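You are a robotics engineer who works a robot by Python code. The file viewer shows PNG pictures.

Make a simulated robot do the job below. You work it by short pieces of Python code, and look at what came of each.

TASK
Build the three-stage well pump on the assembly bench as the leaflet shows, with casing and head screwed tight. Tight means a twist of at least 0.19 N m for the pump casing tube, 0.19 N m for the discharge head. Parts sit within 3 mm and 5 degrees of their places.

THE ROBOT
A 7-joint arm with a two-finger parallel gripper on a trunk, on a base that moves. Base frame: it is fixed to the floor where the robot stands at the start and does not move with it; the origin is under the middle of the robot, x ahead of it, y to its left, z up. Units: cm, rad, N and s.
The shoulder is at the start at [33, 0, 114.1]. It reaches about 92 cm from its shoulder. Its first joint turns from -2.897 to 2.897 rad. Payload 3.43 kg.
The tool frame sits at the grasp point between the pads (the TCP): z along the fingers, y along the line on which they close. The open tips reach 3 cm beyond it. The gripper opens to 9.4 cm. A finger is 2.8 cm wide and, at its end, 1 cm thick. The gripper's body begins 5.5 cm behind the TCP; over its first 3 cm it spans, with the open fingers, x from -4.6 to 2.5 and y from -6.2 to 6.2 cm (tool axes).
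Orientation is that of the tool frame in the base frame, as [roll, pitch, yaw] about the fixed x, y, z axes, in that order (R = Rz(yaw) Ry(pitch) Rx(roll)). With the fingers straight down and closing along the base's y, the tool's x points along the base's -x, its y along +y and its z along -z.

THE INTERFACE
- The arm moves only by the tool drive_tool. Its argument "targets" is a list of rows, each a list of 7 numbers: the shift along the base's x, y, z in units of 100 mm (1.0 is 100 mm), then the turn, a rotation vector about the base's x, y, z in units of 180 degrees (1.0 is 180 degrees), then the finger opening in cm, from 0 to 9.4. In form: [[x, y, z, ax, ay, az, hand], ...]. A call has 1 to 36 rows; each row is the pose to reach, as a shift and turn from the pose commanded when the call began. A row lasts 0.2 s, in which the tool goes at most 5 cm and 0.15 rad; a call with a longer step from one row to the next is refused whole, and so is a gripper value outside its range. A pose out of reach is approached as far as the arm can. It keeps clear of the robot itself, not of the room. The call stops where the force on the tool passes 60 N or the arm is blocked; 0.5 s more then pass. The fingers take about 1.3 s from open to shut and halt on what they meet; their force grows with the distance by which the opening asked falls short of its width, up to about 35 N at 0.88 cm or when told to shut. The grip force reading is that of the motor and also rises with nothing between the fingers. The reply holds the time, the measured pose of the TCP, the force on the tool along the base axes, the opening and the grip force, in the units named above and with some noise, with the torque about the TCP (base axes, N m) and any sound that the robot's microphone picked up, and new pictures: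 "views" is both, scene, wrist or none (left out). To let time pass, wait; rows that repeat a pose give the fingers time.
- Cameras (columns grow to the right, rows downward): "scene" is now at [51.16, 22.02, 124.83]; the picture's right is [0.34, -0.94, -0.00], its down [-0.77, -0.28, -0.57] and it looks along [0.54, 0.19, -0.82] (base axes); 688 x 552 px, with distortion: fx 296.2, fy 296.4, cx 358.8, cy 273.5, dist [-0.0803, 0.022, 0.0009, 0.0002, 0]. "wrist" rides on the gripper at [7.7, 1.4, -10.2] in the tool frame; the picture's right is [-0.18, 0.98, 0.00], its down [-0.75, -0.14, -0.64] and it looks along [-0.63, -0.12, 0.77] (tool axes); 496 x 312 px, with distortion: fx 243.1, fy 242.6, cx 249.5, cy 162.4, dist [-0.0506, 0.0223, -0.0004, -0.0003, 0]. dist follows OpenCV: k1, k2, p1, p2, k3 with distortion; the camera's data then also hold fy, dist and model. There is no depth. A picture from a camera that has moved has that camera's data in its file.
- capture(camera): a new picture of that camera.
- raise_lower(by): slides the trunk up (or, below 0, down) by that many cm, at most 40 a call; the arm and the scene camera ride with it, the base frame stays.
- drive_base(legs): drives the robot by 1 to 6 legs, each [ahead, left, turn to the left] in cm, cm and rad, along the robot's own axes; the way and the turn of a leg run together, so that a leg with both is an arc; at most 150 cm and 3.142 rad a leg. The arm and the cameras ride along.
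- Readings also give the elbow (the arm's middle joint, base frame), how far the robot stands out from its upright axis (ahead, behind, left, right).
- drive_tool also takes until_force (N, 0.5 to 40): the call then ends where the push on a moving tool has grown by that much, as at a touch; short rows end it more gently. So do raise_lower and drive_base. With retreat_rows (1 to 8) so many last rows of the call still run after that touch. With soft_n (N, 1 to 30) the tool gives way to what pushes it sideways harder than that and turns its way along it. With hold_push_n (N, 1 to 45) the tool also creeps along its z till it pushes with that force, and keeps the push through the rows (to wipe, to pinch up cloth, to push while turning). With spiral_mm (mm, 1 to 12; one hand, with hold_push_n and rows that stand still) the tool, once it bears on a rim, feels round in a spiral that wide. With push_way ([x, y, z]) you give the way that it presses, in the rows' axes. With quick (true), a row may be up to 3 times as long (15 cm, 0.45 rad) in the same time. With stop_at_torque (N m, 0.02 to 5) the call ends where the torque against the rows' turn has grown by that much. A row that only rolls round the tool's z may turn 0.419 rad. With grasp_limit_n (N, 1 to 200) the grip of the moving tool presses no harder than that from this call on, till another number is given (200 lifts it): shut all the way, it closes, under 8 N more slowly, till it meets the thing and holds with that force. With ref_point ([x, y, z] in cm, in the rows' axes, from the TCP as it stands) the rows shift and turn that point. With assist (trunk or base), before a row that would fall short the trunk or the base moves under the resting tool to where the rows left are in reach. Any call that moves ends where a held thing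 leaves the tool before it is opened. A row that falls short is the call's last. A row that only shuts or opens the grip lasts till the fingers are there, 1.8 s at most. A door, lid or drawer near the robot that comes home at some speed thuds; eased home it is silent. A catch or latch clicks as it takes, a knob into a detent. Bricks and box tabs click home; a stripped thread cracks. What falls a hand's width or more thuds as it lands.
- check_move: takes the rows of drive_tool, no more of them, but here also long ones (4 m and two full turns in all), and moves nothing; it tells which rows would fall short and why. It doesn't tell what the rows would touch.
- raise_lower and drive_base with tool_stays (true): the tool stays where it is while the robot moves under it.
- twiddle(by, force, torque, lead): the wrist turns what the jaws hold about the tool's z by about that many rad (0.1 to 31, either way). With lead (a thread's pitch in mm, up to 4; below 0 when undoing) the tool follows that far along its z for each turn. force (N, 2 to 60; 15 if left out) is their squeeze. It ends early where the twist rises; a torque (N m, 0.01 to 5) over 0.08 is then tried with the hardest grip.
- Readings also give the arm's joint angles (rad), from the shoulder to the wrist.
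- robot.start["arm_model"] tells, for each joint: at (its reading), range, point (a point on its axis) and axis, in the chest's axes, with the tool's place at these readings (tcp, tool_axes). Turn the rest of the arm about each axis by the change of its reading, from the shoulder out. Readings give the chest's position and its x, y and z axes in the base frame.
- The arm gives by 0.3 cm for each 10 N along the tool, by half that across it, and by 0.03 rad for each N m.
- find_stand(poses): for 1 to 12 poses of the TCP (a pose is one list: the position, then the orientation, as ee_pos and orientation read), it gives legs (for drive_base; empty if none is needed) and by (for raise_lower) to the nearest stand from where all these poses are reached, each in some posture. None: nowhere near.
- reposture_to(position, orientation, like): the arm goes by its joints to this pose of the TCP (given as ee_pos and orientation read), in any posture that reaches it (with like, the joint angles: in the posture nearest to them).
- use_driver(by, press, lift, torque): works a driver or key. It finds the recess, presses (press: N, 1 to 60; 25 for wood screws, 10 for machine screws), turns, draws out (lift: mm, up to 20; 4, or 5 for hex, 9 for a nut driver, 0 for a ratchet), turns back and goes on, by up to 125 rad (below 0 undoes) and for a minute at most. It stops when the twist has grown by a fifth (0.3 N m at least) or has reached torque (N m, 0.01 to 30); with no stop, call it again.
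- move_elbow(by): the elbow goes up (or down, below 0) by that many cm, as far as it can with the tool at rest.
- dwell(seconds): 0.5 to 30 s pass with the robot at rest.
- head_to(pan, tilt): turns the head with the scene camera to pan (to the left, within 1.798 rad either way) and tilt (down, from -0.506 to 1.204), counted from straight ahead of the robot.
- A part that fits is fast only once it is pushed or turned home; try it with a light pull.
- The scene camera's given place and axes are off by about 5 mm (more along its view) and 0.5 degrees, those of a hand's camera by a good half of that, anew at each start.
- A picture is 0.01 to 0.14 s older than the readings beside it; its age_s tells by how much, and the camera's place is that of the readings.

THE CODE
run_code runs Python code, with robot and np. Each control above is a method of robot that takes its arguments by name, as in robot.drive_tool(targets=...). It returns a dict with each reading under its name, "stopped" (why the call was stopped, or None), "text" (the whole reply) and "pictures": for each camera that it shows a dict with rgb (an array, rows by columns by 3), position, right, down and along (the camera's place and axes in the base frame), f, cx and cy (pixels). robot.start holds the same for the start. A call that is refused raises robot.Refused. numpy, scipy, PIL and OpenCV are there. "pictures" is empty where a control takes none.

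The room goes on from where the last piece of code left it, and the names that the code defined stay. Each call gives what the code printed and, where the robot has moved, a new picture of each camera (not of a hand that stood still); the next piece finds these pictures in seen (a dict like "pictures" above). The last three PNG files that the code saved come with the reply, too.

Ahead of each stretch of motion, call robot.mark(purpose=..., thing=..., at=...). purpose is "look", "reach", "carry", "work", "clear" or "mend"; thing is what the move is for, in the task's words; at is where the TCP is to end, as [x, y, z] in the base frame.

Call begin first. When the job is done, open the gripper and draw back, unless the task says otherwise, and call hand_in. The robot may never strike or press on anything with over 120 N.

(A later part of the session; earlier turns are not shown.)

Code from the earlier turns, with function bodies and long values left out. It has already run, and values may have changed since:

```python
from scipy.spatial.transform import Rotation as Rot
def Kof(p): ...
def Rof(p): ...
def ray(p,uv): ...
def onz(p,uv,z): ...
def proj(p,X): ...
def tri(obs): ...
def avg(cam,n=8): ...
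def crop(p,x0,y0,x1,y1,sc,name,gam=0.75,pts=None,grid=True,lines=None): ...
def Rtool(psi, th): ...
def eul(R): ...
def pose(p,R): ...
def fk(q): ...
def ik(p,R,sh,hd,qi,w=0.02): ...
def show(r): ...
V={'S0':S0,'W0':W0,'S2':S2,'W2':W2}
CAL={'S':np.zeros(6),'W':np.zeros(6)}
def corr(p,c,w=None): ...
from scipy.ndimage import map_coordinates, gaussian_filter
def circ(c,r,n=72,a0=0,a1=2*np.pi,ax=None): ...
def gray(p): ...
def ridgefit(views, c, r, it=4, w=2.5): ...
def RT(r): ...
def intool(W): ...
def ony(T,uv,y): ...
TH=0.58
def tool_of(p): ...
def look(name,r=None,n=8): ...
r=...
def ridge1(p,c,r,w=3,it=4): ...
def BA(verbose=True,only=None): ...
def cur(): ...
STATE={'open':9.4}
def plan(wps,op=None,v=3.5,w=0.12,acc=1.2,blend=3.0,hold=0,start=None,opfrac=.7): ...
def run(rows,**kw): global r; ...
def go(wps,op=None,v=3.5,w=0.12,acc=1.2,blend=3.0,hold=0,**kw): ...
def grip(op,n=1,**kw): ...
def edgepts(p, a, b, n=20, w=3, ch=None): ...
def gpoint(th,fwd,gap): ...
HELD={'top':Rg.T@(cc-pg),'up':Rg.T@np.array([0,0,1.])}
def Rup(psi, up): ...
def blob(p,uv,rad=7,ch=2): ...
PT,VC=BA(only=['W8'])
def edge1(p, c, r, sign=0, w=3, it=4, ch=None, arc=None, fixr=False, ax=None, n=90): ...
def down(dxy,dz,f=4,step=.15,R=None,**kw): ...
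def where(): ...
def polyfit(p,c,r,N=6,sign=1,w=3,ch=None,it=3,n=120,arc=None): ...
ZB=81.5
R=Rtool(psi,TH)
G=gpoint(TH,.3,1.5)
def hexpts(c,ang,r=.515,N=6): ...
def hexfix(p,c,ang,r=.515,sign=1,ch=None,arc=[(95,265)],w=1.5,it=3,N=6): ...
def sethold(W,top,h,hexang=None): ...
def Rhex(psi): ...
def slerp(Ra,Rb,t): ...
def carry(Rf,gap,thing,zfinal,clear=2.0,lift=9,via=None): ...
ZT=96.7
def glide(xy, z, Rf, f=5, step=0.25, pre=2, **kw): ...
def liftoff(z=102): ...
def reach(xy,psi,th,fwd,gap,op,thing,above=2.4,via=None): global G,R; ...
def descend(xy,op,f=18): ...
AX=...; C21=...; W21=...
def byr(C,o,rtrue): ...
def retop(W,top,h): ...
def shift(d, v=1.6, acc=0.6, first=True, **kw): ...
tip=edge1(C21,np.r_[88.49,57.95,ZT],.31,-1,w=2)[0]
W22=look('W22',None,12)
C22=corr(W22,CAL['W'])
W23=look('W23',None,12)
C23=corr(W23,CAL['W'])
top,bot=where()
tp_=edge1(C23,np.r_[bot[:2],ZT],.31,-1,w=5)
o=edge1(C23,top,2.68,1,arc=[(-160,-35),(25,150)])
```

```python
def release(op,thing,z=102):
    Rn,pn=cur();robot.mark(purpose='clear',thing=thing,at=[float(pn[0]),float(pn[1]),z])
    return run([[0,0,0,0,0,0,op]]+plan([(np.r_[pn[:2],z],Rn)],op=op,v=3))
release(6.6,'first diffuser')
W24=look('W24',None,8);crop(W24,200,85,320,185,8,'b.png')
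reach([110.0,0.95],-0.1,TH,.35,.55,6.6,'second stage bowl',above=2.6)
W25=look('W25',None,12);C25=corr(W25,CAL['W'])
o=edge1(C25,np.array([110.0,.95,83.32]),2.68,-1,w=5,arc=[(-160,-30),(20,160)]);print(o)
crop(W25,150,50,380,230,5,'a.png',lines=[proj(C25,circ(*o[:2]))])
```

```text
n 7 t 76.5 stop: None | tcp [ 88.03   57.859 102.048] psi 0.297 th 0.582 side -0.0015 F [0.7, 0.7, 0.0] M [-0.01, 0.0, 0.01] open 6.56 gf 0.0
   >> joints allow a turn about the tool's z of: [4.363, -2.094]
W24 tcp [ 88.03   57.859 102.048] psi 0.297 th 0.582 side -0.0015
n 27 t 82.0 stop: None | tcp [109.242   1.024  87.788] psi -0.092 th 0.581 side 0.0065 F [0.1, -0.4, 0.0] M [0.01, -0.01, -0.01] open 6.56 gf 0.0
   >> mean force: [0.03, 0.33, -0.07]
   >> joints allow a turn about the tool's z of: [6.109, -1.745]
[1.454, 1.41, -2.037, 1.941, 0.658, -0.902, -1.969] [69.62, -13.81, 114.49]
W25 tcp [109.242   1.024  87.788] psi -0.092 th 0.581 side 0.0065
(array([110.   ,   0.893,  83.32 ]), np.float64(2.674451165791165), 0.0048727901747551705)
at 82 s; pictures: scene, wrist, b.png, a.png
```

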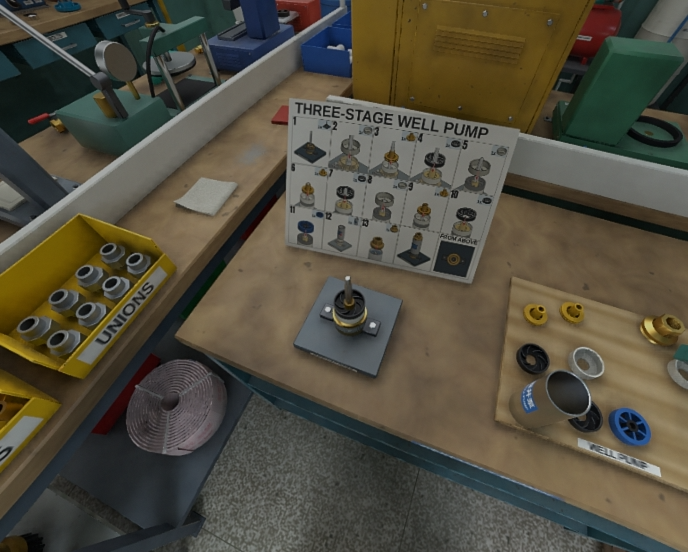

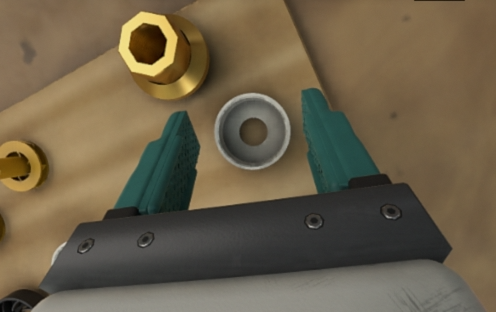

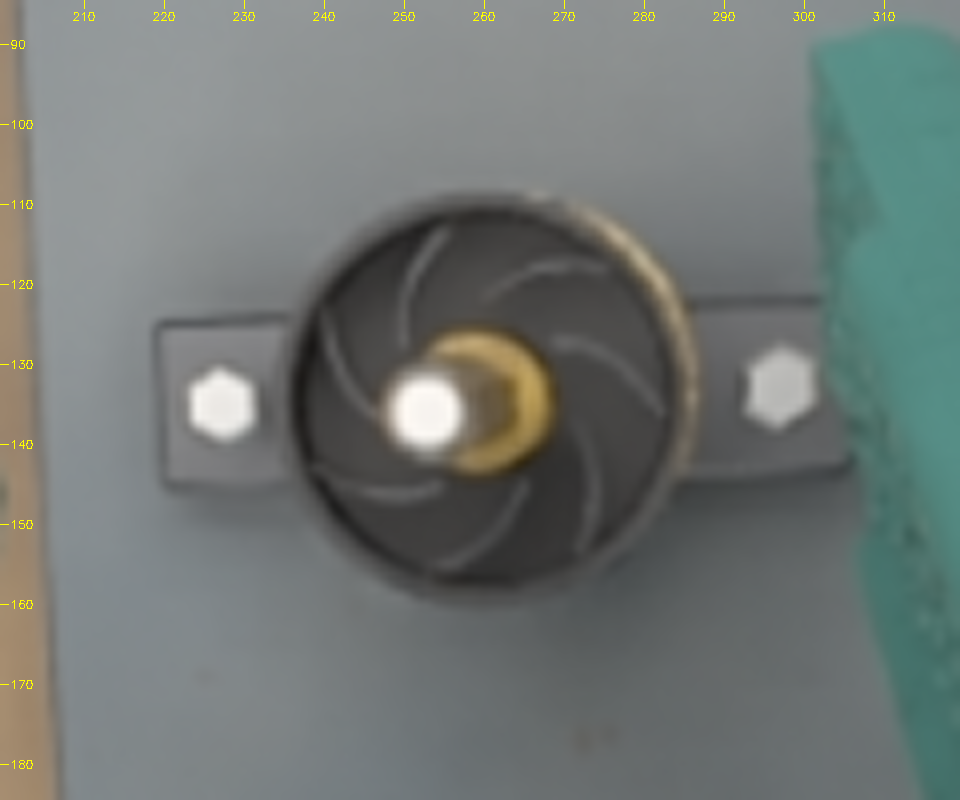

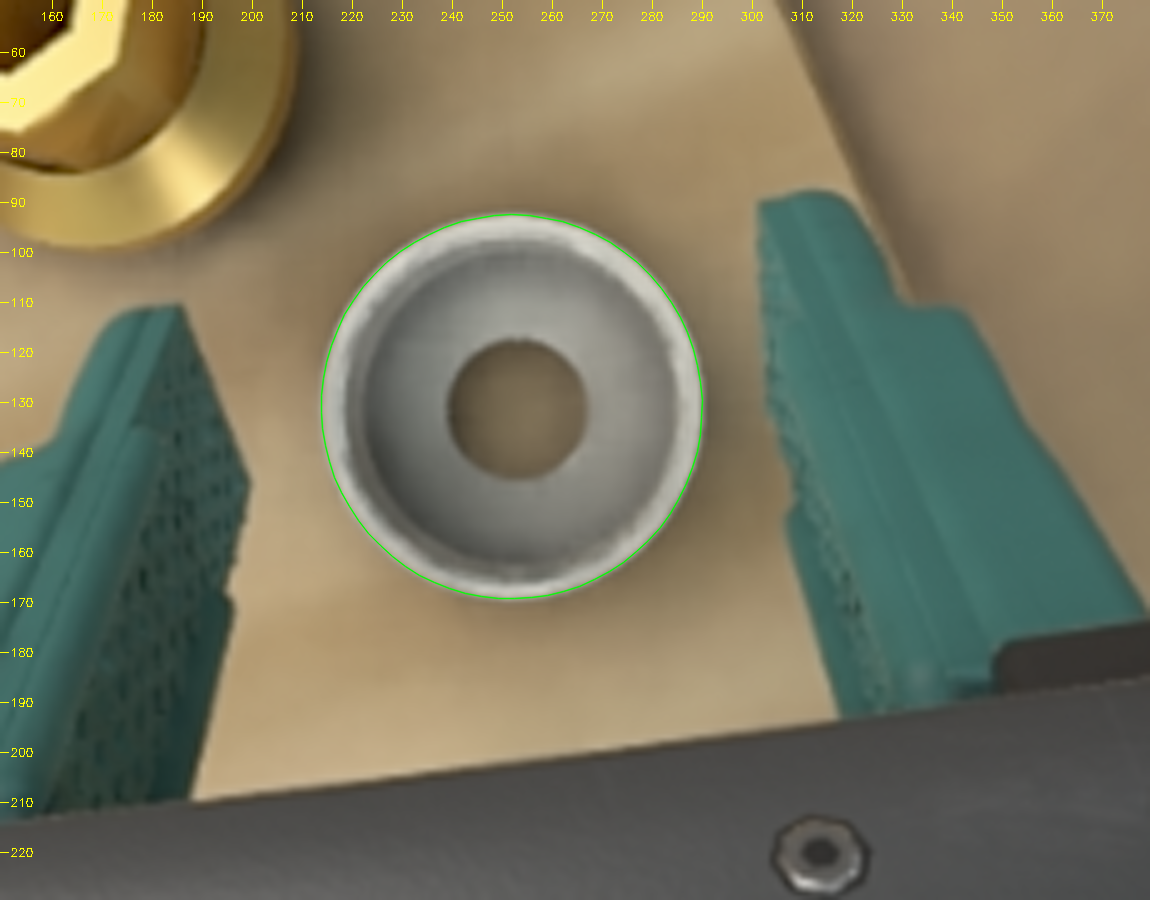

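```python
ARC=[(-160,-35),(25,150)]
def descend(xy,op,f=18):
    Rn,pn=cur();tp=np.r_[xy,ZB]-Rn@G
    rr=go([(tp,Rn)],v=1.2,acc=.6,op=op,until_force=5)
    if rr['stopped']: return False
    grip(0,grasp_limit_n=f);return True
NW=[26]
def snap(n=12):
    nm='W%d'%NW[0];NW[0]+=1;W=look(nm,None,n);return W,corr(W,CAL['W'])
def findtip(W,C,xy):
    uv=proj(C,np.r_[xy,ZT])[0];rp=.312*243/(C['position'][2]-ZT)
    g=gaussian_filter(W['f32'].min(2),rp*.5);yy,xx=np.mgrid[:312,:496];g=g*((xx-uv[0])**2+(yy-uv[1])**2<(1.3*rp)**2);v,u=np.unravel_index(g.argmax(),g.shape)
    return edge1(C,onz(C,(u,v),ZT)[0],.312,-1,w=2.2)
def measure(sign,h,name='a.png'):
    W,C=snap();Rn,pn=tool_of(W);top=pn+Rn@HELD['top']
    o=edge1(C,top,2.685,sign,arc=ARC,w=2);t=findtip(W,C,AX)
    print('pred top',top,'rim',o,'tip',t,'off',t[0][:2]-top[:2],'tip-top dz',(byr(C,t,.312)-top)[2].round(3))
    crop(W,190,80,310,185,7,name,lines=[proj(C,circ(top,2.685)),proj(C,circ(*t[:2]))])
    ok=np.linalg.norm(o[0]-top)<.06 and abs(t[1]-.312)<.03
    return ok,t[0][:2]-top[:2],pn+Rn@HELD['bot']
def ringjob(o,sign,h,zbot,zstop,thing,psi=.3):
    if not descend(o[0][:2],STATE['open']): return
    W,C=snap();o=edge1(C,o[0],2.68,sign,w=4,arc=ARC);print(o)
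    sethold(W,byr(C,o,2.685),h)
    if not(5.0<r['opening']<5.4 and o[2]<.02): return
    if not carry(Rup(psi,HELD['up']),.6,thing,zbot): return
    ok,d,bot=measure(sign,h,'a.png')
    if not ok or np.linalg.norm(d)>.45: return
    shift([*d,zstop-bot[2]],v=2,acc=.8)
    ok,d,bot=measure(sign,h,'b.png')
    if not ok or np.linalg.norm(d)>.3: return
    down(d+[.01,-.01],bot[2]-zbot+.5,f=4,step=.2)
    measure(sign,h,'c.png')
AX=np.array([88.46,58.07])
ringjob(o,-1,1.85,89.3,90.2,'second stage bowl onto the shaft')
```

```text
n 4 t 83.6 stop: None | tcp [109.297   0.978  85.509] psi -0.094 th 0.579 side 0.0065 F [-0.1, -0.1, -0.3] M [0.02, -0.01, -0.02] open 6.56 gf 0.0
   >> joints allow a turn about the tool's z of: [6.109, -1.745]
n 1 t 84.8 stop: None | tcp [109.301   1.02   85.538] psi -0.094 th 0.579 side 0.0070 F [-0.3, -0.6, 0.7] M [0.01, -0.02, -0.05] open 5.24 gf 15.7
   >> mean force: [0.07, 0.11, 0.1]
   >> joints allow a turn about the tool's z of: [6.109, -1.745]
W26 tcp [109.301   1.02   85.538] psi -0.094 th 0.579 side 0.0070
(array([110.013,   0.894,  83.32 ]), np.float64(2.6798099704500196), 0.005512369600824352)
{'top': array([-0.627,  0.037,  2.275]), 'up': array([ 0.548,  0.007, -0.837]), 'bot': array([-1.64 ,  0.024,  3.823])}
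n 28 t 90.5 stop: None | tcp [ 87.761  58.073 101.36 ] psi 0.297 th 0.584 side 0.0030 F [0.3, -0.4, -0.6] M [0.05, -0.05, 0.0] open 5.24 gf 15.9
   >> mean force: [-0.06, -0.03, 0.28]
   >> joints allow a turn about the tool's z of: [4.363, -2.094]
[0.176, 1.607, -1.808, 2.283, 0.922, -1.639, -1.091] [91.91, 24.47, 122.7]
W27 tcp [ 87.761  58.073 101.36 ] psi 0.297 th 0.584 side 0.0030
pred top [88.473 58.244 99.116] rim (array([88.474, 58.245, 99.116]), np.float64(2.6843626287043176), 0.0045128751690426405) tip (array([88.448, 58.148, 96.7  ]), np.float64(0.31570846508913225), 0.006503581131963865) off [-0.025 -0.096] tip-top dz -2.213
n 8 t 92.2 stop: None | tcp [87.846 57.739 94.346] psi 0.299 th 0.585 side 0.0054 F [0.0, -0.2, -0.1] M [0.0, 0.0, -0.02] open 5.24 gf 16.0
   >> joints allow a turn about the tool's z of: [4.712, -2.269]
W28 tcp [87.846 57.739 94.346] psi 0.299 th 0.585 side 0.0054
pred top [88.562 57.905 92.103] rim (array([88.565, 57.906, 92.103]), np.float64(2.684868834041393), 0.00592223939962544) tip (array([88.466, 58.031, 96.7  ]), np.float64(0.3154780744407782), 0.002204437492558886) off [-0.096  0.126] tip-top dz 4.71
n 8 t 94.1 stop: stopped in row 7: the force on the tool changed by as much as was asked; the commanded pose now lies on the row's line, as far along as the tool got | tcp [87.709 58.027 93.588] psi 0.298 th 0.584 side 0.0044 F [-0.3, 0.9, 0.2] M [0.0, -0.02, -0.01] open 5.24 gf 15.7
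   >> joints allow a turn about the tool's z of: [5.236, -2.443]
   >> stopped in row 7: the force on the tool changed by as much as was asked; the commanded pose now lies on the row's line, as far along as the tool got
W29 tcp [87.709 58.027 93.588] psi 0.298 th 0.584 side 0.0044
pred top [88.423 58.195 91.344] rim (array([88.424, 58.196, 91.344]), np.float64(2.6860558675941815), 0.0033841268747738518) tip (array([88.474, 58.148, 96.7  ]), np.float64(0.3145517260042986), 0.001987995298905698) off [ 0.052 -0.047] tip-top dz 5.433
at 94 s; pictures: scene, wrist, a.png, b.png, c.png
```

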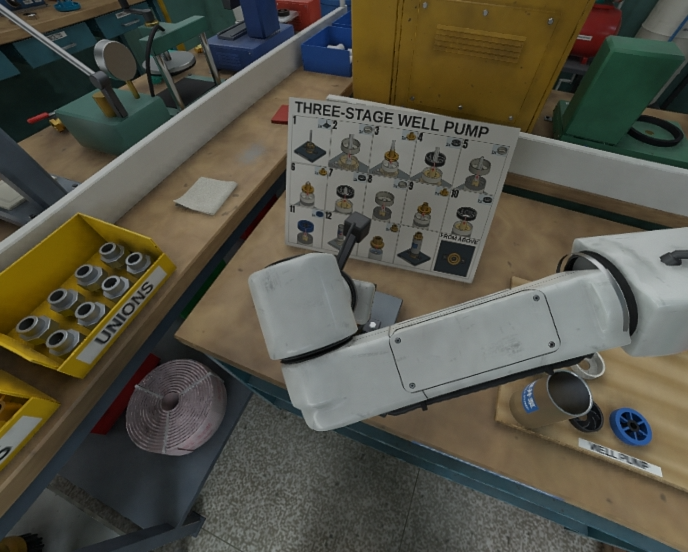

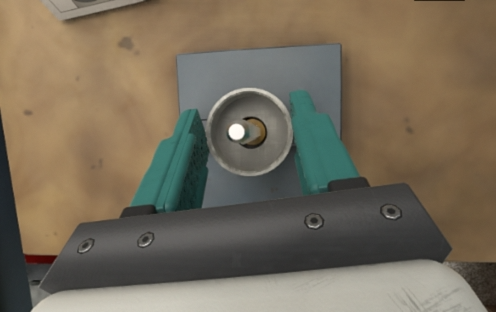

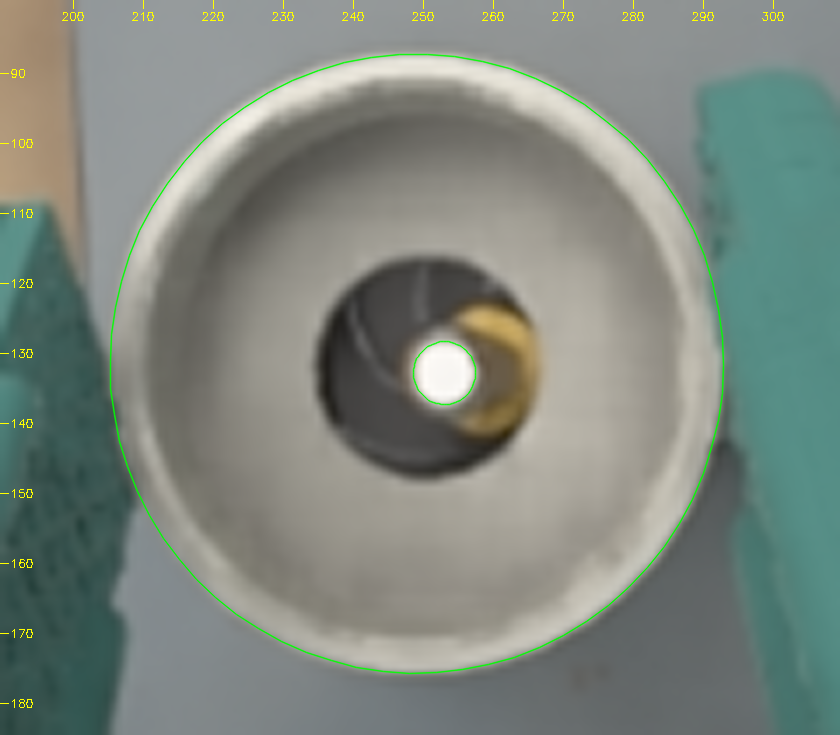

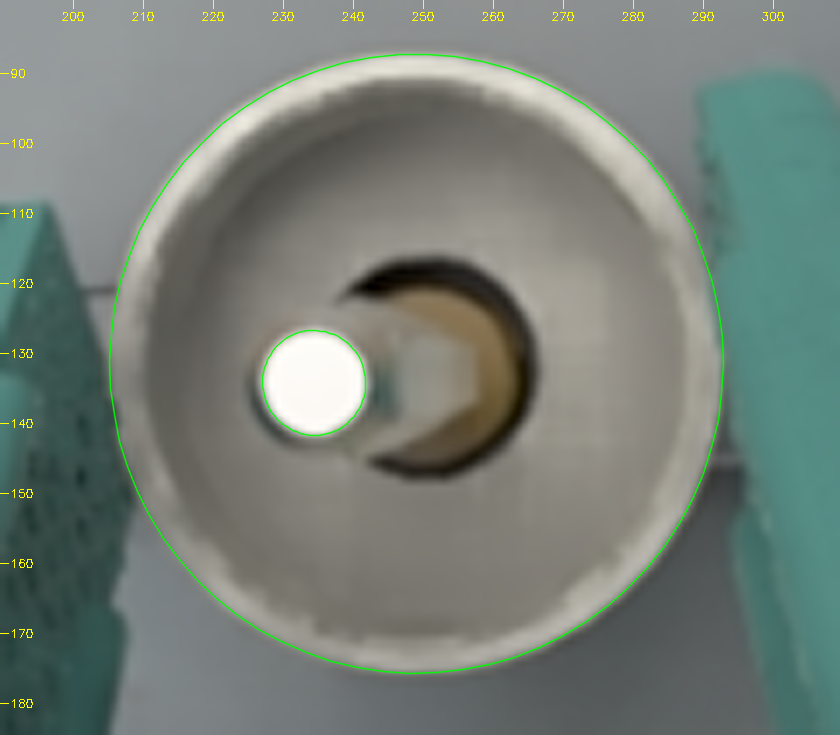

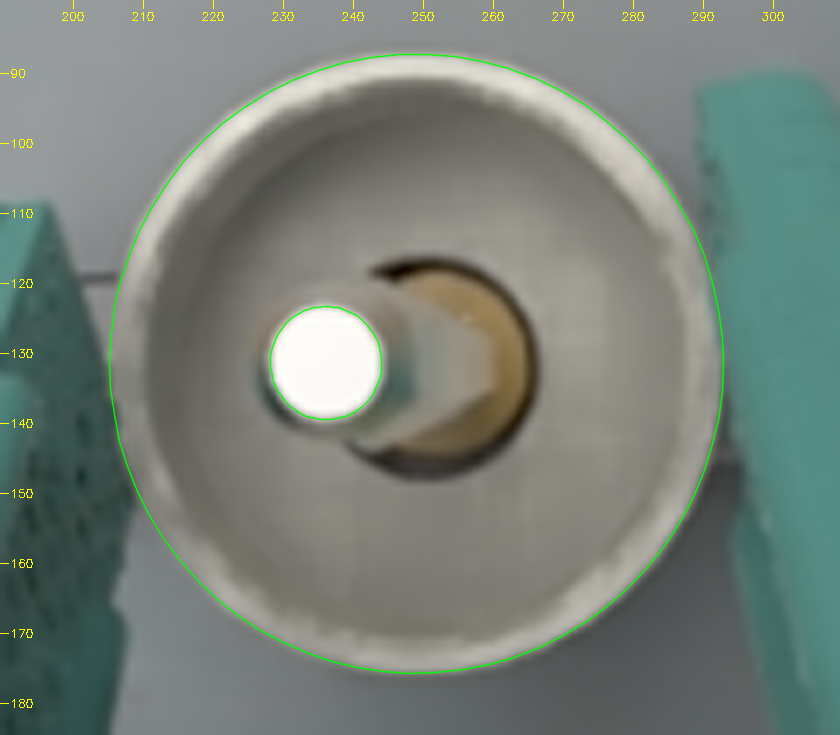

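```python
robot.mark(purpose='work',thing='second stage bowl, pressed home',at=(cur()[1]+[.05,-.05,-.1]).tolist())
down([.055,-.055],.45,f=4,step=.12)
ok,d,bot=measure(-1,1.85,'c.png')
```

```text
n 4 t 95.5 stop: stopped in row 4: the force on the tool changed by as much as was asked; the commanded pose now lies on the row's line, as far along as the tool got | tcp [87.695 58.03  93.498] psi 0.299 th 0.585 side 0.0042 F [0.1, -0.5, 1.4] M [0.02, -0.03, 0.03] open 5.22 gf 16.0
   >> joints allow a turn about the tool's z of: [5.236, -2.443]
   >> stopped in row 4: the force on the tool changed by as much as was asked; the commanded pose now lies on the row's line, as far along as the tool got
W30 tcp [87.695 58.03  93.498] psi 0.299 th 0.585 side 0.0042
pred top [88.41  58.199 91.254] rim (array([88.411, 58.2  , 91.254]), np.float64(2.6862583900807073), 0.005713184725385734) tip (array([88.433, 58.195, 96.7  ]), np.float64(0.31559224374009276), 0.0036753368583278823) off [ 0.023 -0.004] tip-top dz 5.553
at 96 s; pictures: scene, wrist, c.png
```

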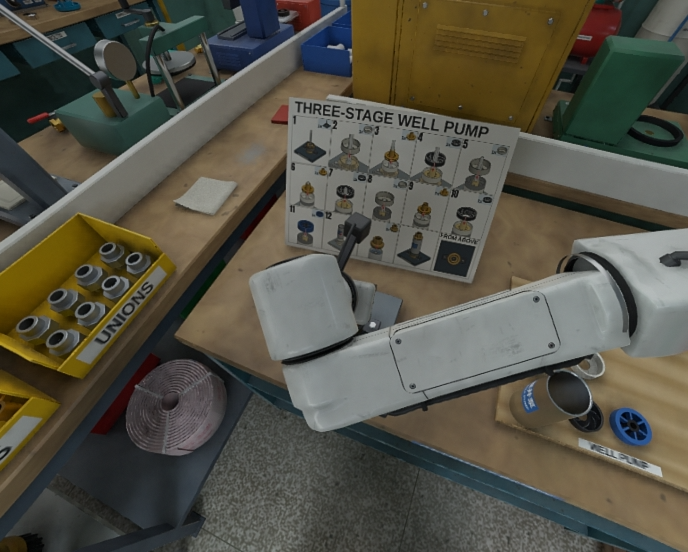

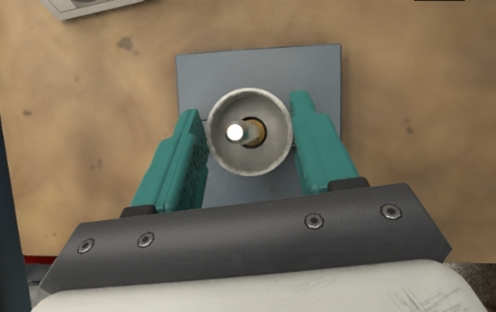

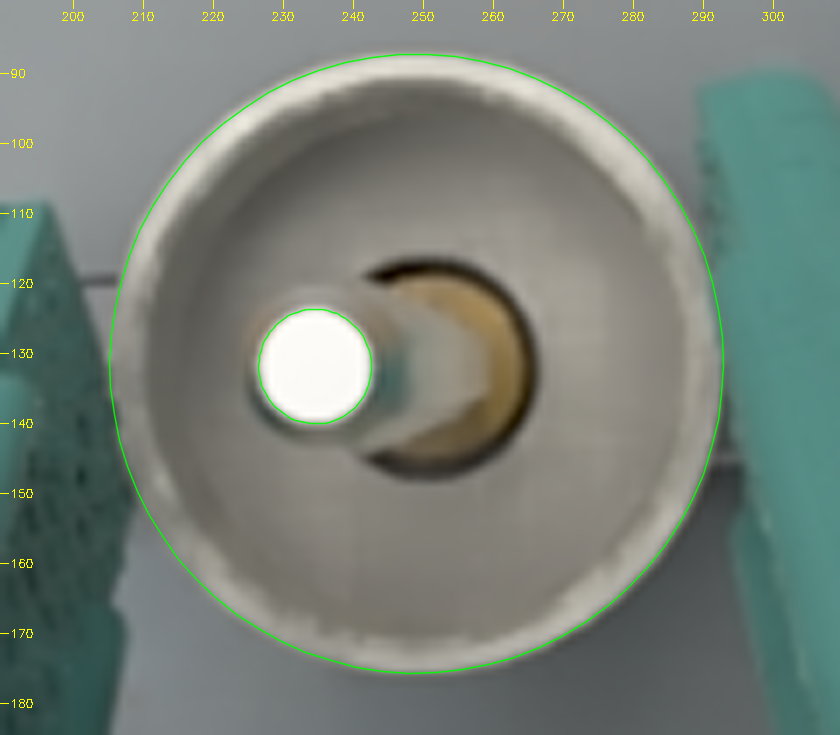

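```python
SH=np.array([55.05,19.9,121.92]);HD=0.195;TUBE=np.array([90.08,24.9,93.15]);RZ=Rot.from_euler('z',HD).as_matrix()
def dtube(P):
    P=np.atleast_2d(P);a=np.maximum(0,np.linalg.norm(P[:,:2]-TUBE[:2],axis=1)-3.05);b=np.maximum(0,P[:,2]-TUBE[2]);return np.hypot(a,b).min()
def box(x0,x1,y0,y1,z0,z1): return np.array(np.meshgrid(np.linspace(x0,x1,12),np.linspace(y0,y1,15),np.linspace(z0,z1,10))).reshape(3,-1).T
def clearance(n,xy,psi,th,fwd,gap):
    R=Rtool(psi,th);tp=np.r_[xy,ZB]-R@gpoint(th,fwd,gap)
    q,e,el=ik(tp,R,SH,HD,np.array([1.1,1.4,-2.0,2,.7,-1.1,-1.7]));pts=fk(q)[2]@RZ.T+SH
    q2=q.copy();q2[4]+=np.pi;link=.5*(pts[5]+fk(q2)[2][5]@RZ.T+SH)
    fa=np.linspace(pts[3],link,20)
    print(n,psi,th,'q',q.round(2),'e %.2f'%e,'forearm %.1f wrist %.1f body %.1f upper %.1f cam %.1f'%(dtube(fa),dtube(pts[5]),dtube(box(-4.6,2.5,-6.2,6.2,-8.5,-5.5)@R.T+tp),dtube(box(-5.5,5,-6,6,-16,-8.5)@R.T+tp),dtube(box(6,11,-1,4,-14,-9)@R.T+tp)))
clearance('impB',[112.3,21.35],.1,.58,.3,1.5)
for psi in(-.45,.45):clearance('impA',[108,27.85],psi,.58,.3,1.5)
for psi in(.2,.4):clearance('bowlL',[102.6,17.7],psi,.58,.3,.55)
for psi,th in((.19,-.15),(-1.5,.58),(-1.7,.58),(-1.9,.58),(-2.1,.5)):clearance('difHid',[98.6,26.5],psi,th,.2 if th>0 else 1.5,.45)
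for psi,th in((-1.19,-.15),(-1.19,0),(.5,.58),(.7,.58),(.7,.4)):clearance('difFront',[93.3,16.7],psi,th,.2 if th>0 else 1.5,.45)
for psi,th in((-.2,.58),(0,.58),(.2,.58)):clearance('blue',[95.3,9.85],psi,th,.2,.45)
for v in('W19','W20','W25','W26'): print(v,proj(corr(V[v],CAL['W']),[PT['impB'],PT['impA']]))
```

```text
impB 0.1 0.58 q [ 1.1   1.31 -2.    1.95  0.57 -1.06 -1.85] e 0.00 forearm 7.6 wrist 13.3 body 9.6 upper 5.9 cam 18.0
impA -0.45 0.58 q [ 0.83  1.29 -2.    1.99  0.59 -1.54 -1.13] e 0.00 forearm 8.3 wrist 13.0 body 4.1 upper 2.3 cam 12.9
impA 0.45 0.58 q [ 1.11  1.26 -2.    2.06  0.59 -1.   -2.13] e 0.00 forearm 7.4 wrist 11.3 body 5.2 upper 2.3 cam 14.2
bowlL 0.2 0.58 q [ 1.48  1.03 -2.01  2.22  0.43 -1.22 -2.21] e 0.00 forearm 8.1 wrist 11.5 body 0.7 upper 0.5 cam 10.6
bowlL 0.4 0.58 q [ 1.5   1.09 -2.01  2.21  0.56 -1.08 -2.42] e 0.00 forearm 9.5 wrist 12.9 body 2.3 upper 2.5 cam 10.7
difHid 0.19 -0.15 q [ 0.86  1.51 -1.99  1.98  1.48 -1.27 -2.01] e 0.00 forearm 13.3 wrist 14.9 body 2.4 upper 2.1 cam 13.4
difHid -1.5 0.58 q [ 0.65  1.39 -2.    1.97  1.2  -1.84 -0.03] e 0.00 forearm 12.1 wrist 15.5 body 0.4 upper 1.7 cam 3.5
difHid -1.7 0.58 q [ 0.62  1.43 -2.    1.9   1.35 -1.8   0.11] e 0.00 forearm 13.1 wrist 16.5 body 1.6 upper 2.4 cam 3.7
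difHid -1.9 0.58 q [ 0.6   1.46 -2.    1.83  1.48 -1.76  0.24] e 0.00 forearm 14.0 wrist 17.4 body 2.8 upper 3.2 cam 4.1
difHid -2.1 0.5 q [ 0.64  1.49 -2.    1.83  1.56 -1.65  0.37] e 0.00 forearm 14.7 wrist 17.3 body 3.4 upper 3.3 cam 3.9
difFront -1.19 -0.15 q [ 1.34  1.41 -2.    2.23  1.28 -1.24 -0.81] e 0.00 forearm 13.8 wrist 15.0 body 2.5 upper 2.2 cam 13.5
difFront -1.19 0 q [ 1.3   1.37 -2.    2.28  1.13 -1.39 -0.69] e 0.00 forearm 12.9 wrist 13.6 body 1.2 upper 0.4 cam 11.8
difFront 0.5 0.58 q [ 1.97  0.71 -2.1   2.43  0.53 -1.37 -2.93] e 0.00 forearm 14.1 wrist 15.6 body 0.6 upper 1.8 cam 5.7
difFront 0.7 0.58 q [ 1.86  0.93 -2.07  2.41  0.72 -1.19 -3.  ] e 0.00 forearm 15.2 wrist 16.6 body 1.7 upper 2.5 cam 5.8
difFront 0.7 0.4 q [ 1.66  1.07 -2.02  2.39  0.79 -1.28 -2.82] e 0.00 forearm 14.2 wrist 15.3 body 0.3 upper 1.5 cam 5.2
blue -0.2 0.58 q [ 1.92  0.66 -2.09  2.35  0.16 -1.54 -2.31] e 0.00 forearm 11.2 wrist 14.5 body 4.5 upper 4.7 cam 12.1
blue 0 0.58 q [ 1.98  0.69 -2.07  2.37  0.29 -1.44 -2.53] e 0.00 forearm 12.9 wrist 16.3 body 5.8 upper 6.0 cam 12.2
blue 0.2 0.58 q [ 1.98  0.77 -2.04  2.37  0.46 -1.34 -2.7 ] e 0.00 forearm 14.7 wrist 18.0 body 6.5 upper 6.8 cam 12.2
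W19 [[139.716 159.95 ]
 [ 82.181 232.513]]
W20 [[114.751 165.164]
 [ 50.067 249.597]]
W25 [[-12.811 169.279]
 [-62.405 238.182]]
W26 [[ -53.584  176.154]
 [-113.136  255.709]]
at 96 s; pictures: none, as the robot has not moved
```

```python
S=avg('scene',4);CS=corr(S,CAL['S']);q=np.array(r['joint angles']);pts=fk(q)[2]@RZ.T+SH
q2=q.copy();q2[4]+=np.pi;link=.5*(pts[5]+fk(q2)[2][5]@RZ.T+SH)
L=[proj(CS,np.linspace(pts[4],link,10)),proj(CS,np.linspace(pts[5],link,10)),proj(CS,np.linspace(pts[5],cur()[1],10))]+[proj(CS,circ(c,5,ax=c-CS['position'])) for c in(link,pts[5],pts[4])]
crop(S,200,180,688,480,2.6,'a.png',lines=L);print(link,pts[5])
for th in(.45,.35):
    clearance('impB',[112.3,21.35],.1,th,.3,1.5)
    for psi in(-.45,.45):clearance('impA',[108,27.85],psi,th,.3,1.5)
    for psi in(0,.3):clearance('bowlL',[102.6,17.7],psi,th,.3,.55)
```

```text
[ 73.255  50.195 107.389] [ 76.828  54.61  110.488]
impB 0.1 0.45 q [ 1.03  1.4  -2.    1.9   0.8  -1.05 -1.89] e 0.00 forearm 10.3 wrist 15.9 body 10.7 upper 8.2 cam 20.2
impA -0.45 0.45 q [ 0.82  1.39 -2.    1.97  0.79 -1.42 -1.15] e 0.00 forearm 10.2 wrist 14.7 body 5.0 upper 3.6 cam 14.7
impA 0.45 0.45 q [ 1.02  1.37 -2.    2.02  0.8  -1.01 -2.13] e 0.00 forearm 9.3 wrist 13.5 body 6.3 upper 4.3 cam 16.2
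bowlL 0 0.45 q [ 1.32  1.19 -2.01  2.19  0.58 -1.31 -1.88] e 0.00 forearm 8.5 wrist 11.8 body 1.5 upper 0.0 cam 12.3
bowlL 0.3 0.45 q [ 1.37  1.22 -2.01  2.18  0.67 -1.15 -2.22] e 0.00 forearm 9.7 wrist 13.1 body 1.7 upper 1.5 cam 11.9
impB 0.1 0.35 q [ 0.97  1.46 -2.    1.85  0.99 -1.04 -1.95] e 0.00 forearm 12.4 wrist 17.9 body 11.6 upper 9.9 cam 21.8
impA -0.45 0.35 q [ 0.81  1.44 -2.    1.94  0.94 -1.34 -1.19] e 0.00 forearm 11.7 wrist 16.0 body 5.8 upper 4.7 cam 16.0
impA 0.45 0.35 q [ 0.95  1.44 -2.    1.98  0.96 -1.02 -2.16] e 0.00 forearm 10.9 wrist 15.2 body 7.3 upper 5.8 cam 17.7
bowlL 0 0.35 q [ 1.25  1.3  -2.    2.16  0.75 -1.27 -1.85] e 0.00 forearm 9.7 wrist 13.0 body 2.5 upper 1.1 cam 13.5
bowlL 0.3 0.35 q [ 1.29  1.32 -2.    2.15  0.83 -1.15 -2.19] e 0.00 forearm 10.5 wrist 14.0 body 2.1 upper 1.7 cam 13.0
at 96 s; pictures: a.png
```

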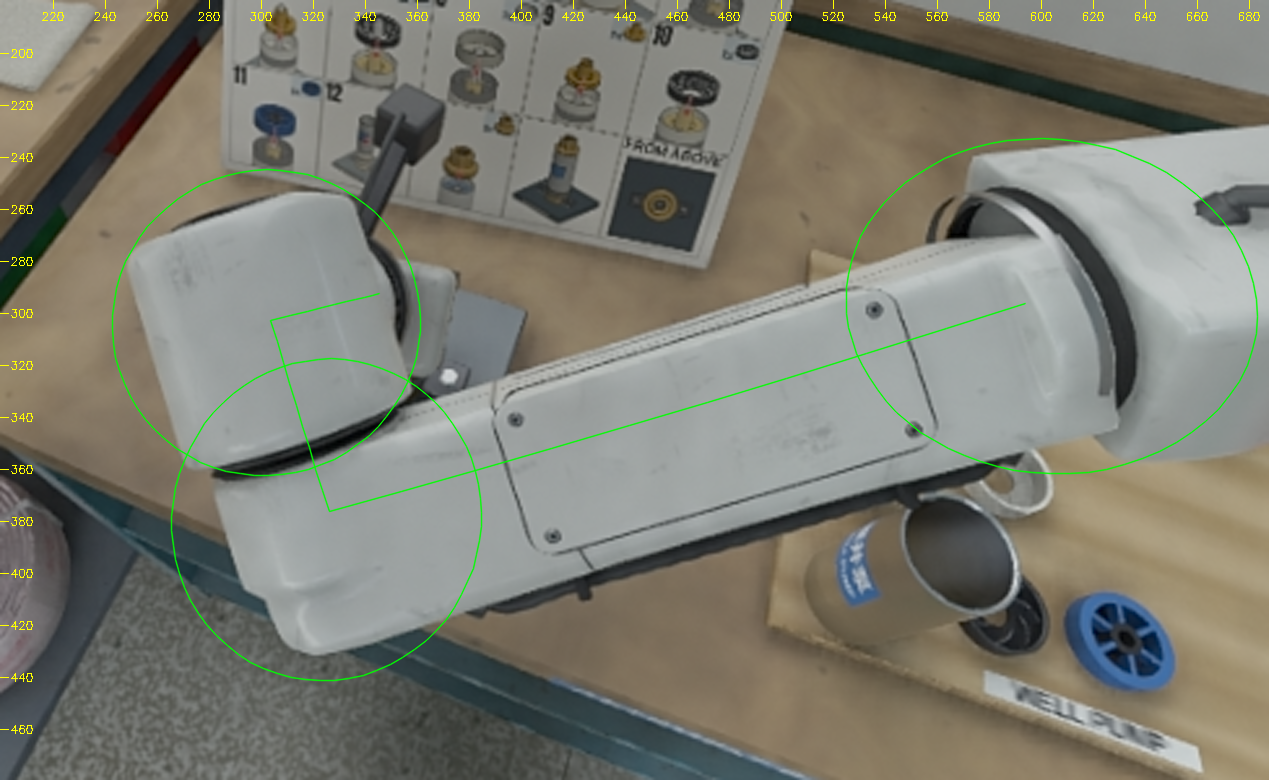

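```python
release(6.6,'second stage bowl')
W,C=snap(8);crop(W,200,85,320,185,7,'b.png')
reach([112.25,21.35],0.1,.45,.4,1.7,3.6,'second impeller',above=1.8)
W,C=snap(16)
o=polyfit(C,np.array([112.25,21.35,84.3]),.51,w=4);print(o);o2=hexfix(C,o[0],o[2],arc=[(0,359.9)],ch=W['f32'][...,0]);print(o2)
crop(W,205,90,295,180,10,'a.png',lines=[proj(C,hexpts(o[0],o[2]))])
```

```text
n 7 t 97.8 stop: None | tcp [ 87.675  57.919 102.001] psi 0.299 th 0.577 side 0.0063 F [-0.2, 0.4, 0.4] M [-0.02, -0.01, 0.0] open 6.65 gf 0.1
   >> joints allow a turn about the tool's z of: [4.363, -2.094]
W31 tcp [ 87.675  57.919 102.001] psi 0.299 th 0.577 side 0.0063
n 22 t 102.2 stop: None | tcp [111.92   21.303  88.333] psi 0.098 th 0.452 side -0.0075 F [-0.2, 0.5, 0.7] M [0.02, 0.01, 0.02] open 3.66 gf 0.0
   >> mean force: [0.21, 0.44, 0.19]
   >> joints allow a turn about the tool's z of: [5.934, -1.745]
[1.038, 1.447, -1.986, 1.936, 0.838, -1.045, -1.883] [82.11, -5.31, 116.11]
W32 tcp [111.92   21.303  88.333] psi 0.098 th 0.452 side -0.0075
(array([112.25 ,  21.339,  84.3  ]), np.float64(0.513), np.float64(57.7), 0.0048)
(array([112.25 ,  21.342,  84.3  ]), 56.8, 0.0052)
at 102 s; pictures: scene, wrist, b.png, a.png
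```

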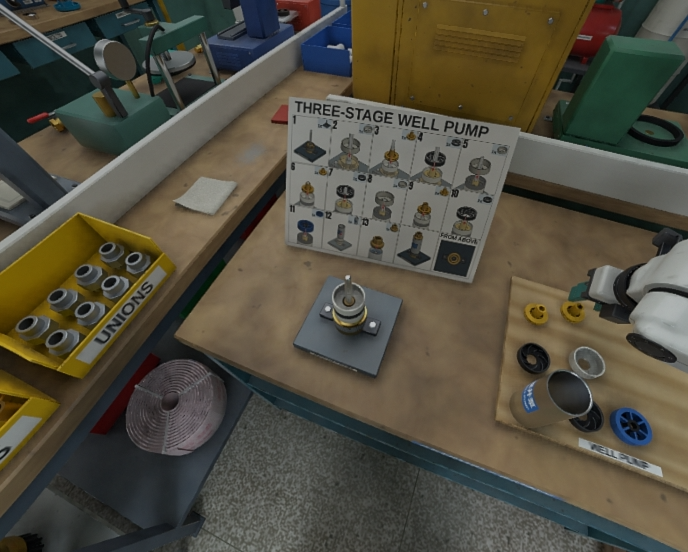

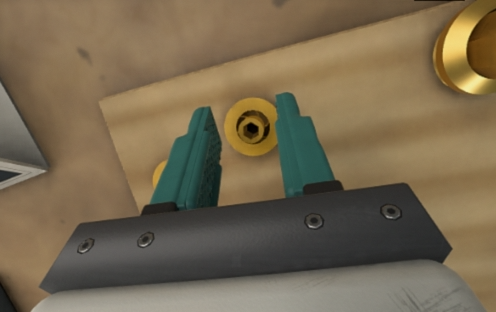

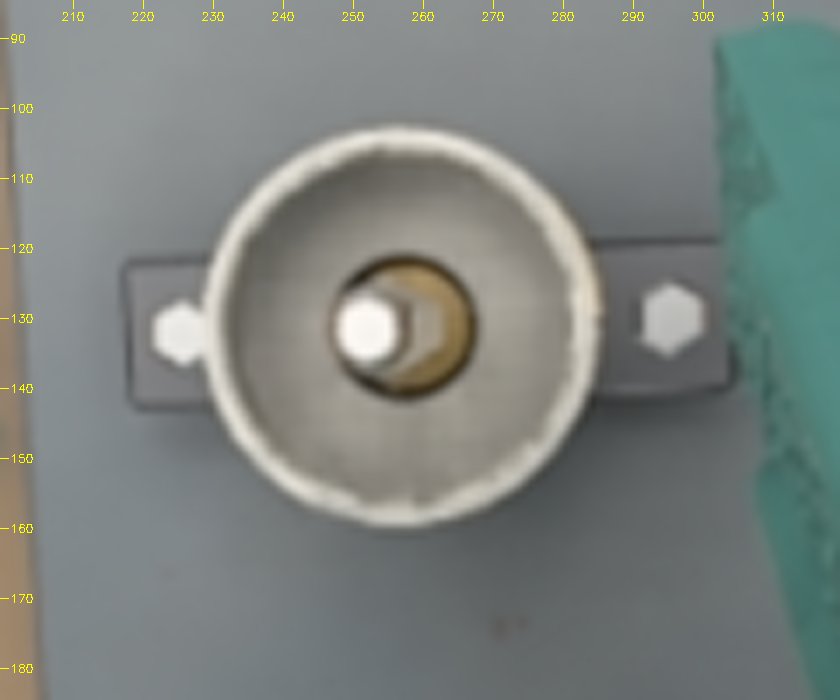

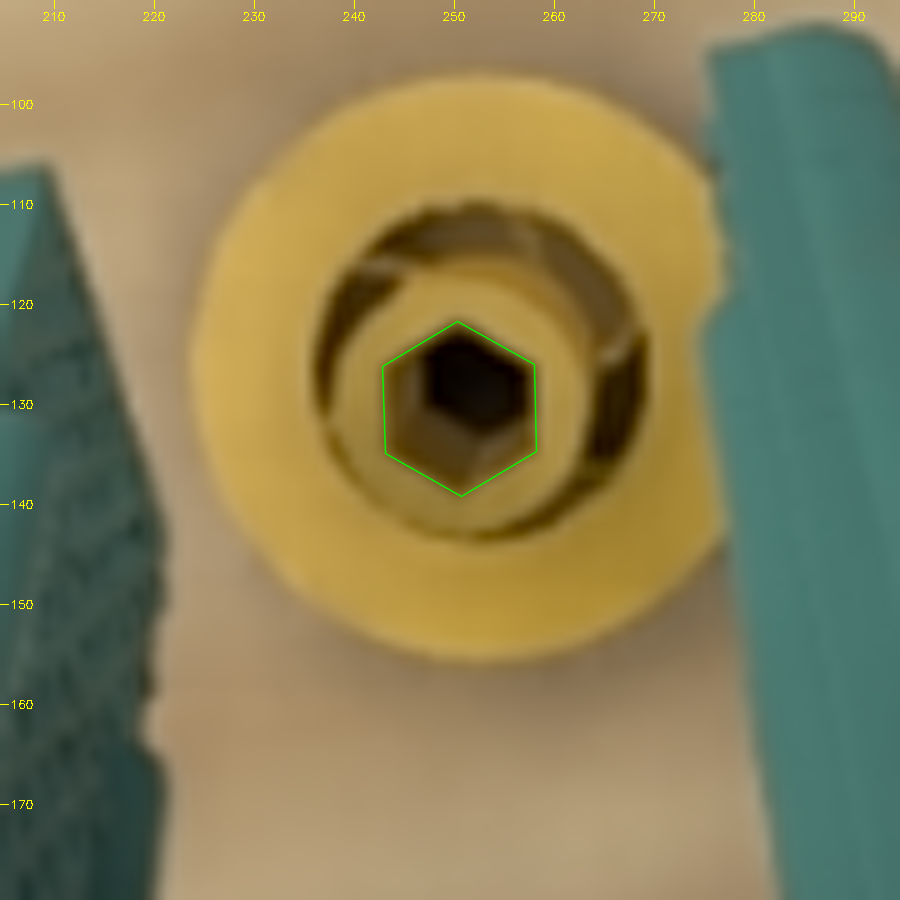

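```python
def descend(xy,op,f=18,k=.5):
    Rn,pn=cur();Rm=slerp(Rn,R,k);tp=np.r_[xy,ZB]-Rm@G
    rr=go([(tp,Rm)],v=1.2,acc=.6,op=op,until_force=5)
    if rr['stopped']: return False
    grip(0,grasp_limit_n=f);return True
G=gpoint(.45,.4,1.6)
descend(o[0][:2],2.8,22)
W,C=snap(24);Wg=W
Rn,pn=tool_of(W);c0=pn+Rn@G+[0,0,2.8];c0[2]=84.3
ht=hexfix(C,c0,57.5,w=2.5,it=5,arc=[(80,280)],ch=W['f32'][...,0]);print(c0,ht)
ht=hexfix(C,ht[0],57.5,w=1.5,arc=[(80,280)]);print(ht)
crop(W,225,103,275,153,20,'a.png',gam=.5,lines=[proj(C,hexpts(*ht[:2])),proj(C,hexpts(ht[0]-[0,0,2.8],ht[1])),proj(C,circ(ht[0],.85)),proj(C,circ(ht[0]-[0,0,2],1.27))])
```

```text
n 4 t 103.7 stop: None | tcp [111.959  21.304  86.468] psi 0.099 th 0.454 side -0.0068 F [-0.1, -0.9, -0.2] M [0.02, 0.04, 0.04] open 2.75 gf 0.0
   >> joints allow a turn about the tool's z of: [5.934, -1.745]
n 1 t 105.0 stop: None | tcp [112.037  21.246  86.441] psi 0.104 th 0.456 side 0.0012 F [-0.3, 0.3, -0.1] M [0.0, 0.0, 0.0] open 1.58 gf 21.1
   >> mean force: [0.23, 0.03, -0.1]
   >> joints allow a turn about the tool's z of: [5.934, -1.745]
W33 tcp [112.037  21.246  86.441] psi 0.104 th 0.456 side 0.0012
[112.375  21.275  84.3  ] (array([112.421,  21.24 ,  84.3  ]), 57.5, 0.0113)
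(array([112.426,  21.249,  84.3  ]), 56.4, 0.0086)
at 105 s; pictures: scene, wrist, a.png
```

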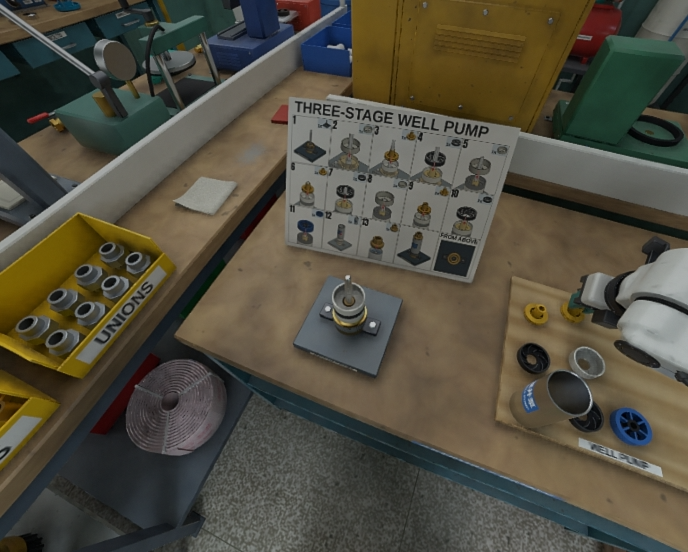

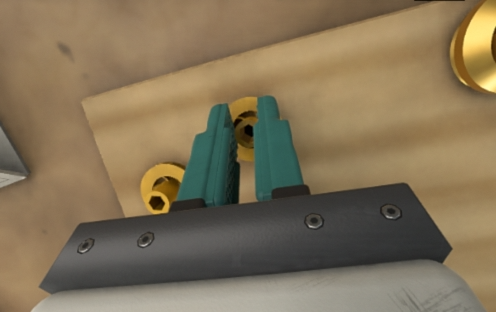

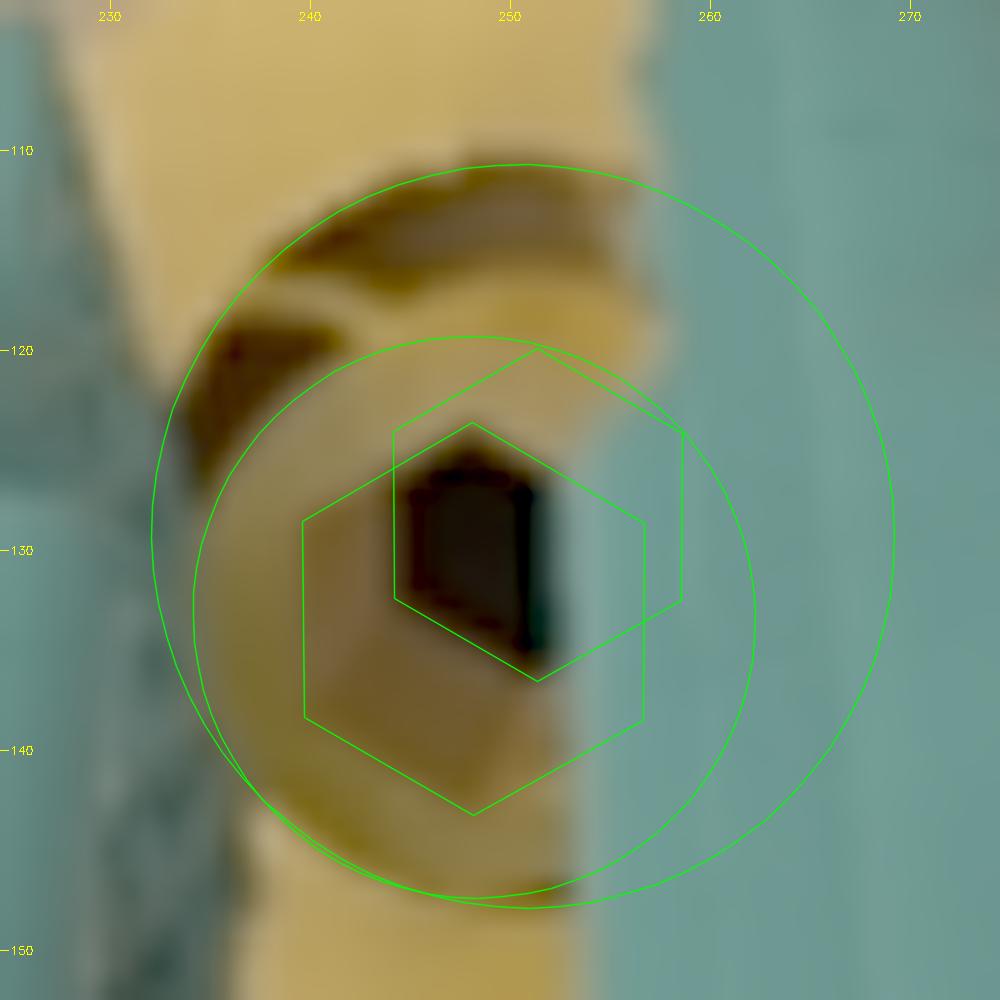

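```python
print('impA',polyfit(C,onz(C,(156,203),84.3)[0],.51,w=4))
sethold(Wg,ht[0],2.8,57.2)
AX=np.array([88.46,58.1]);Rf=Rhex(.3)
carry(Rf,.6,'second impeller onto the shaft',89.8)
top,bot=where();d=cur()[0]@HELD['hex'];print('hex',np.degrees(np.arctan2(d[1],d[0]))%60)
W,C=snap(24)
crop(W,225,103,275,153,20,'a.png',gam=.6,lines=[proj(C,hexpts(bot,9.8)),proj(C,hexpts(top,9.8)),proj(C,circ(np.r_[AX,ZT],.31))])
```

```text
impA (array([108.096,  27.764,  84.3  ]), np.float64(0.506), np.float64(26.2), 0.0047)
{'top': array([-0.595,  0.035,  2.093]), 'up': array([ 0.44 ,  0.001, -0.898]), 'bot': array([-1.828,  0.032,  4.607]), 'hex': array([ 0.562, -0.78 ,  0.275])}
n 23 t 109.7 stop: None | tcp [ 88.004  58.091 102.333] psi 0.319 th 0.451 side 0.0013 F [0.0, 0.4, -0.9] M [0.01, 0.03, 0.01] open 1.58 gf 20.2
   >> mean force: [0.29, 0.09, -0.41]
   >> joints allow a turn about the tool's z of: [4.363, -1.92]
[0.195, 1.676, -1.759, 2.239, 1.112, -1.527, -1.171] [92.13, 23.63, 125.09]
top [ 88.374  58.173 100.19 ] bot [88.361 58.168 97.39 ] up [0.004 0.002 1.   ]
hex 9.506441869051116
W34 tcp [ 88.004  58.091 102.333] psi 0.319 th 0.451 side 0.0013
at 110 s; pictures: scene, wrist, a.png
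```

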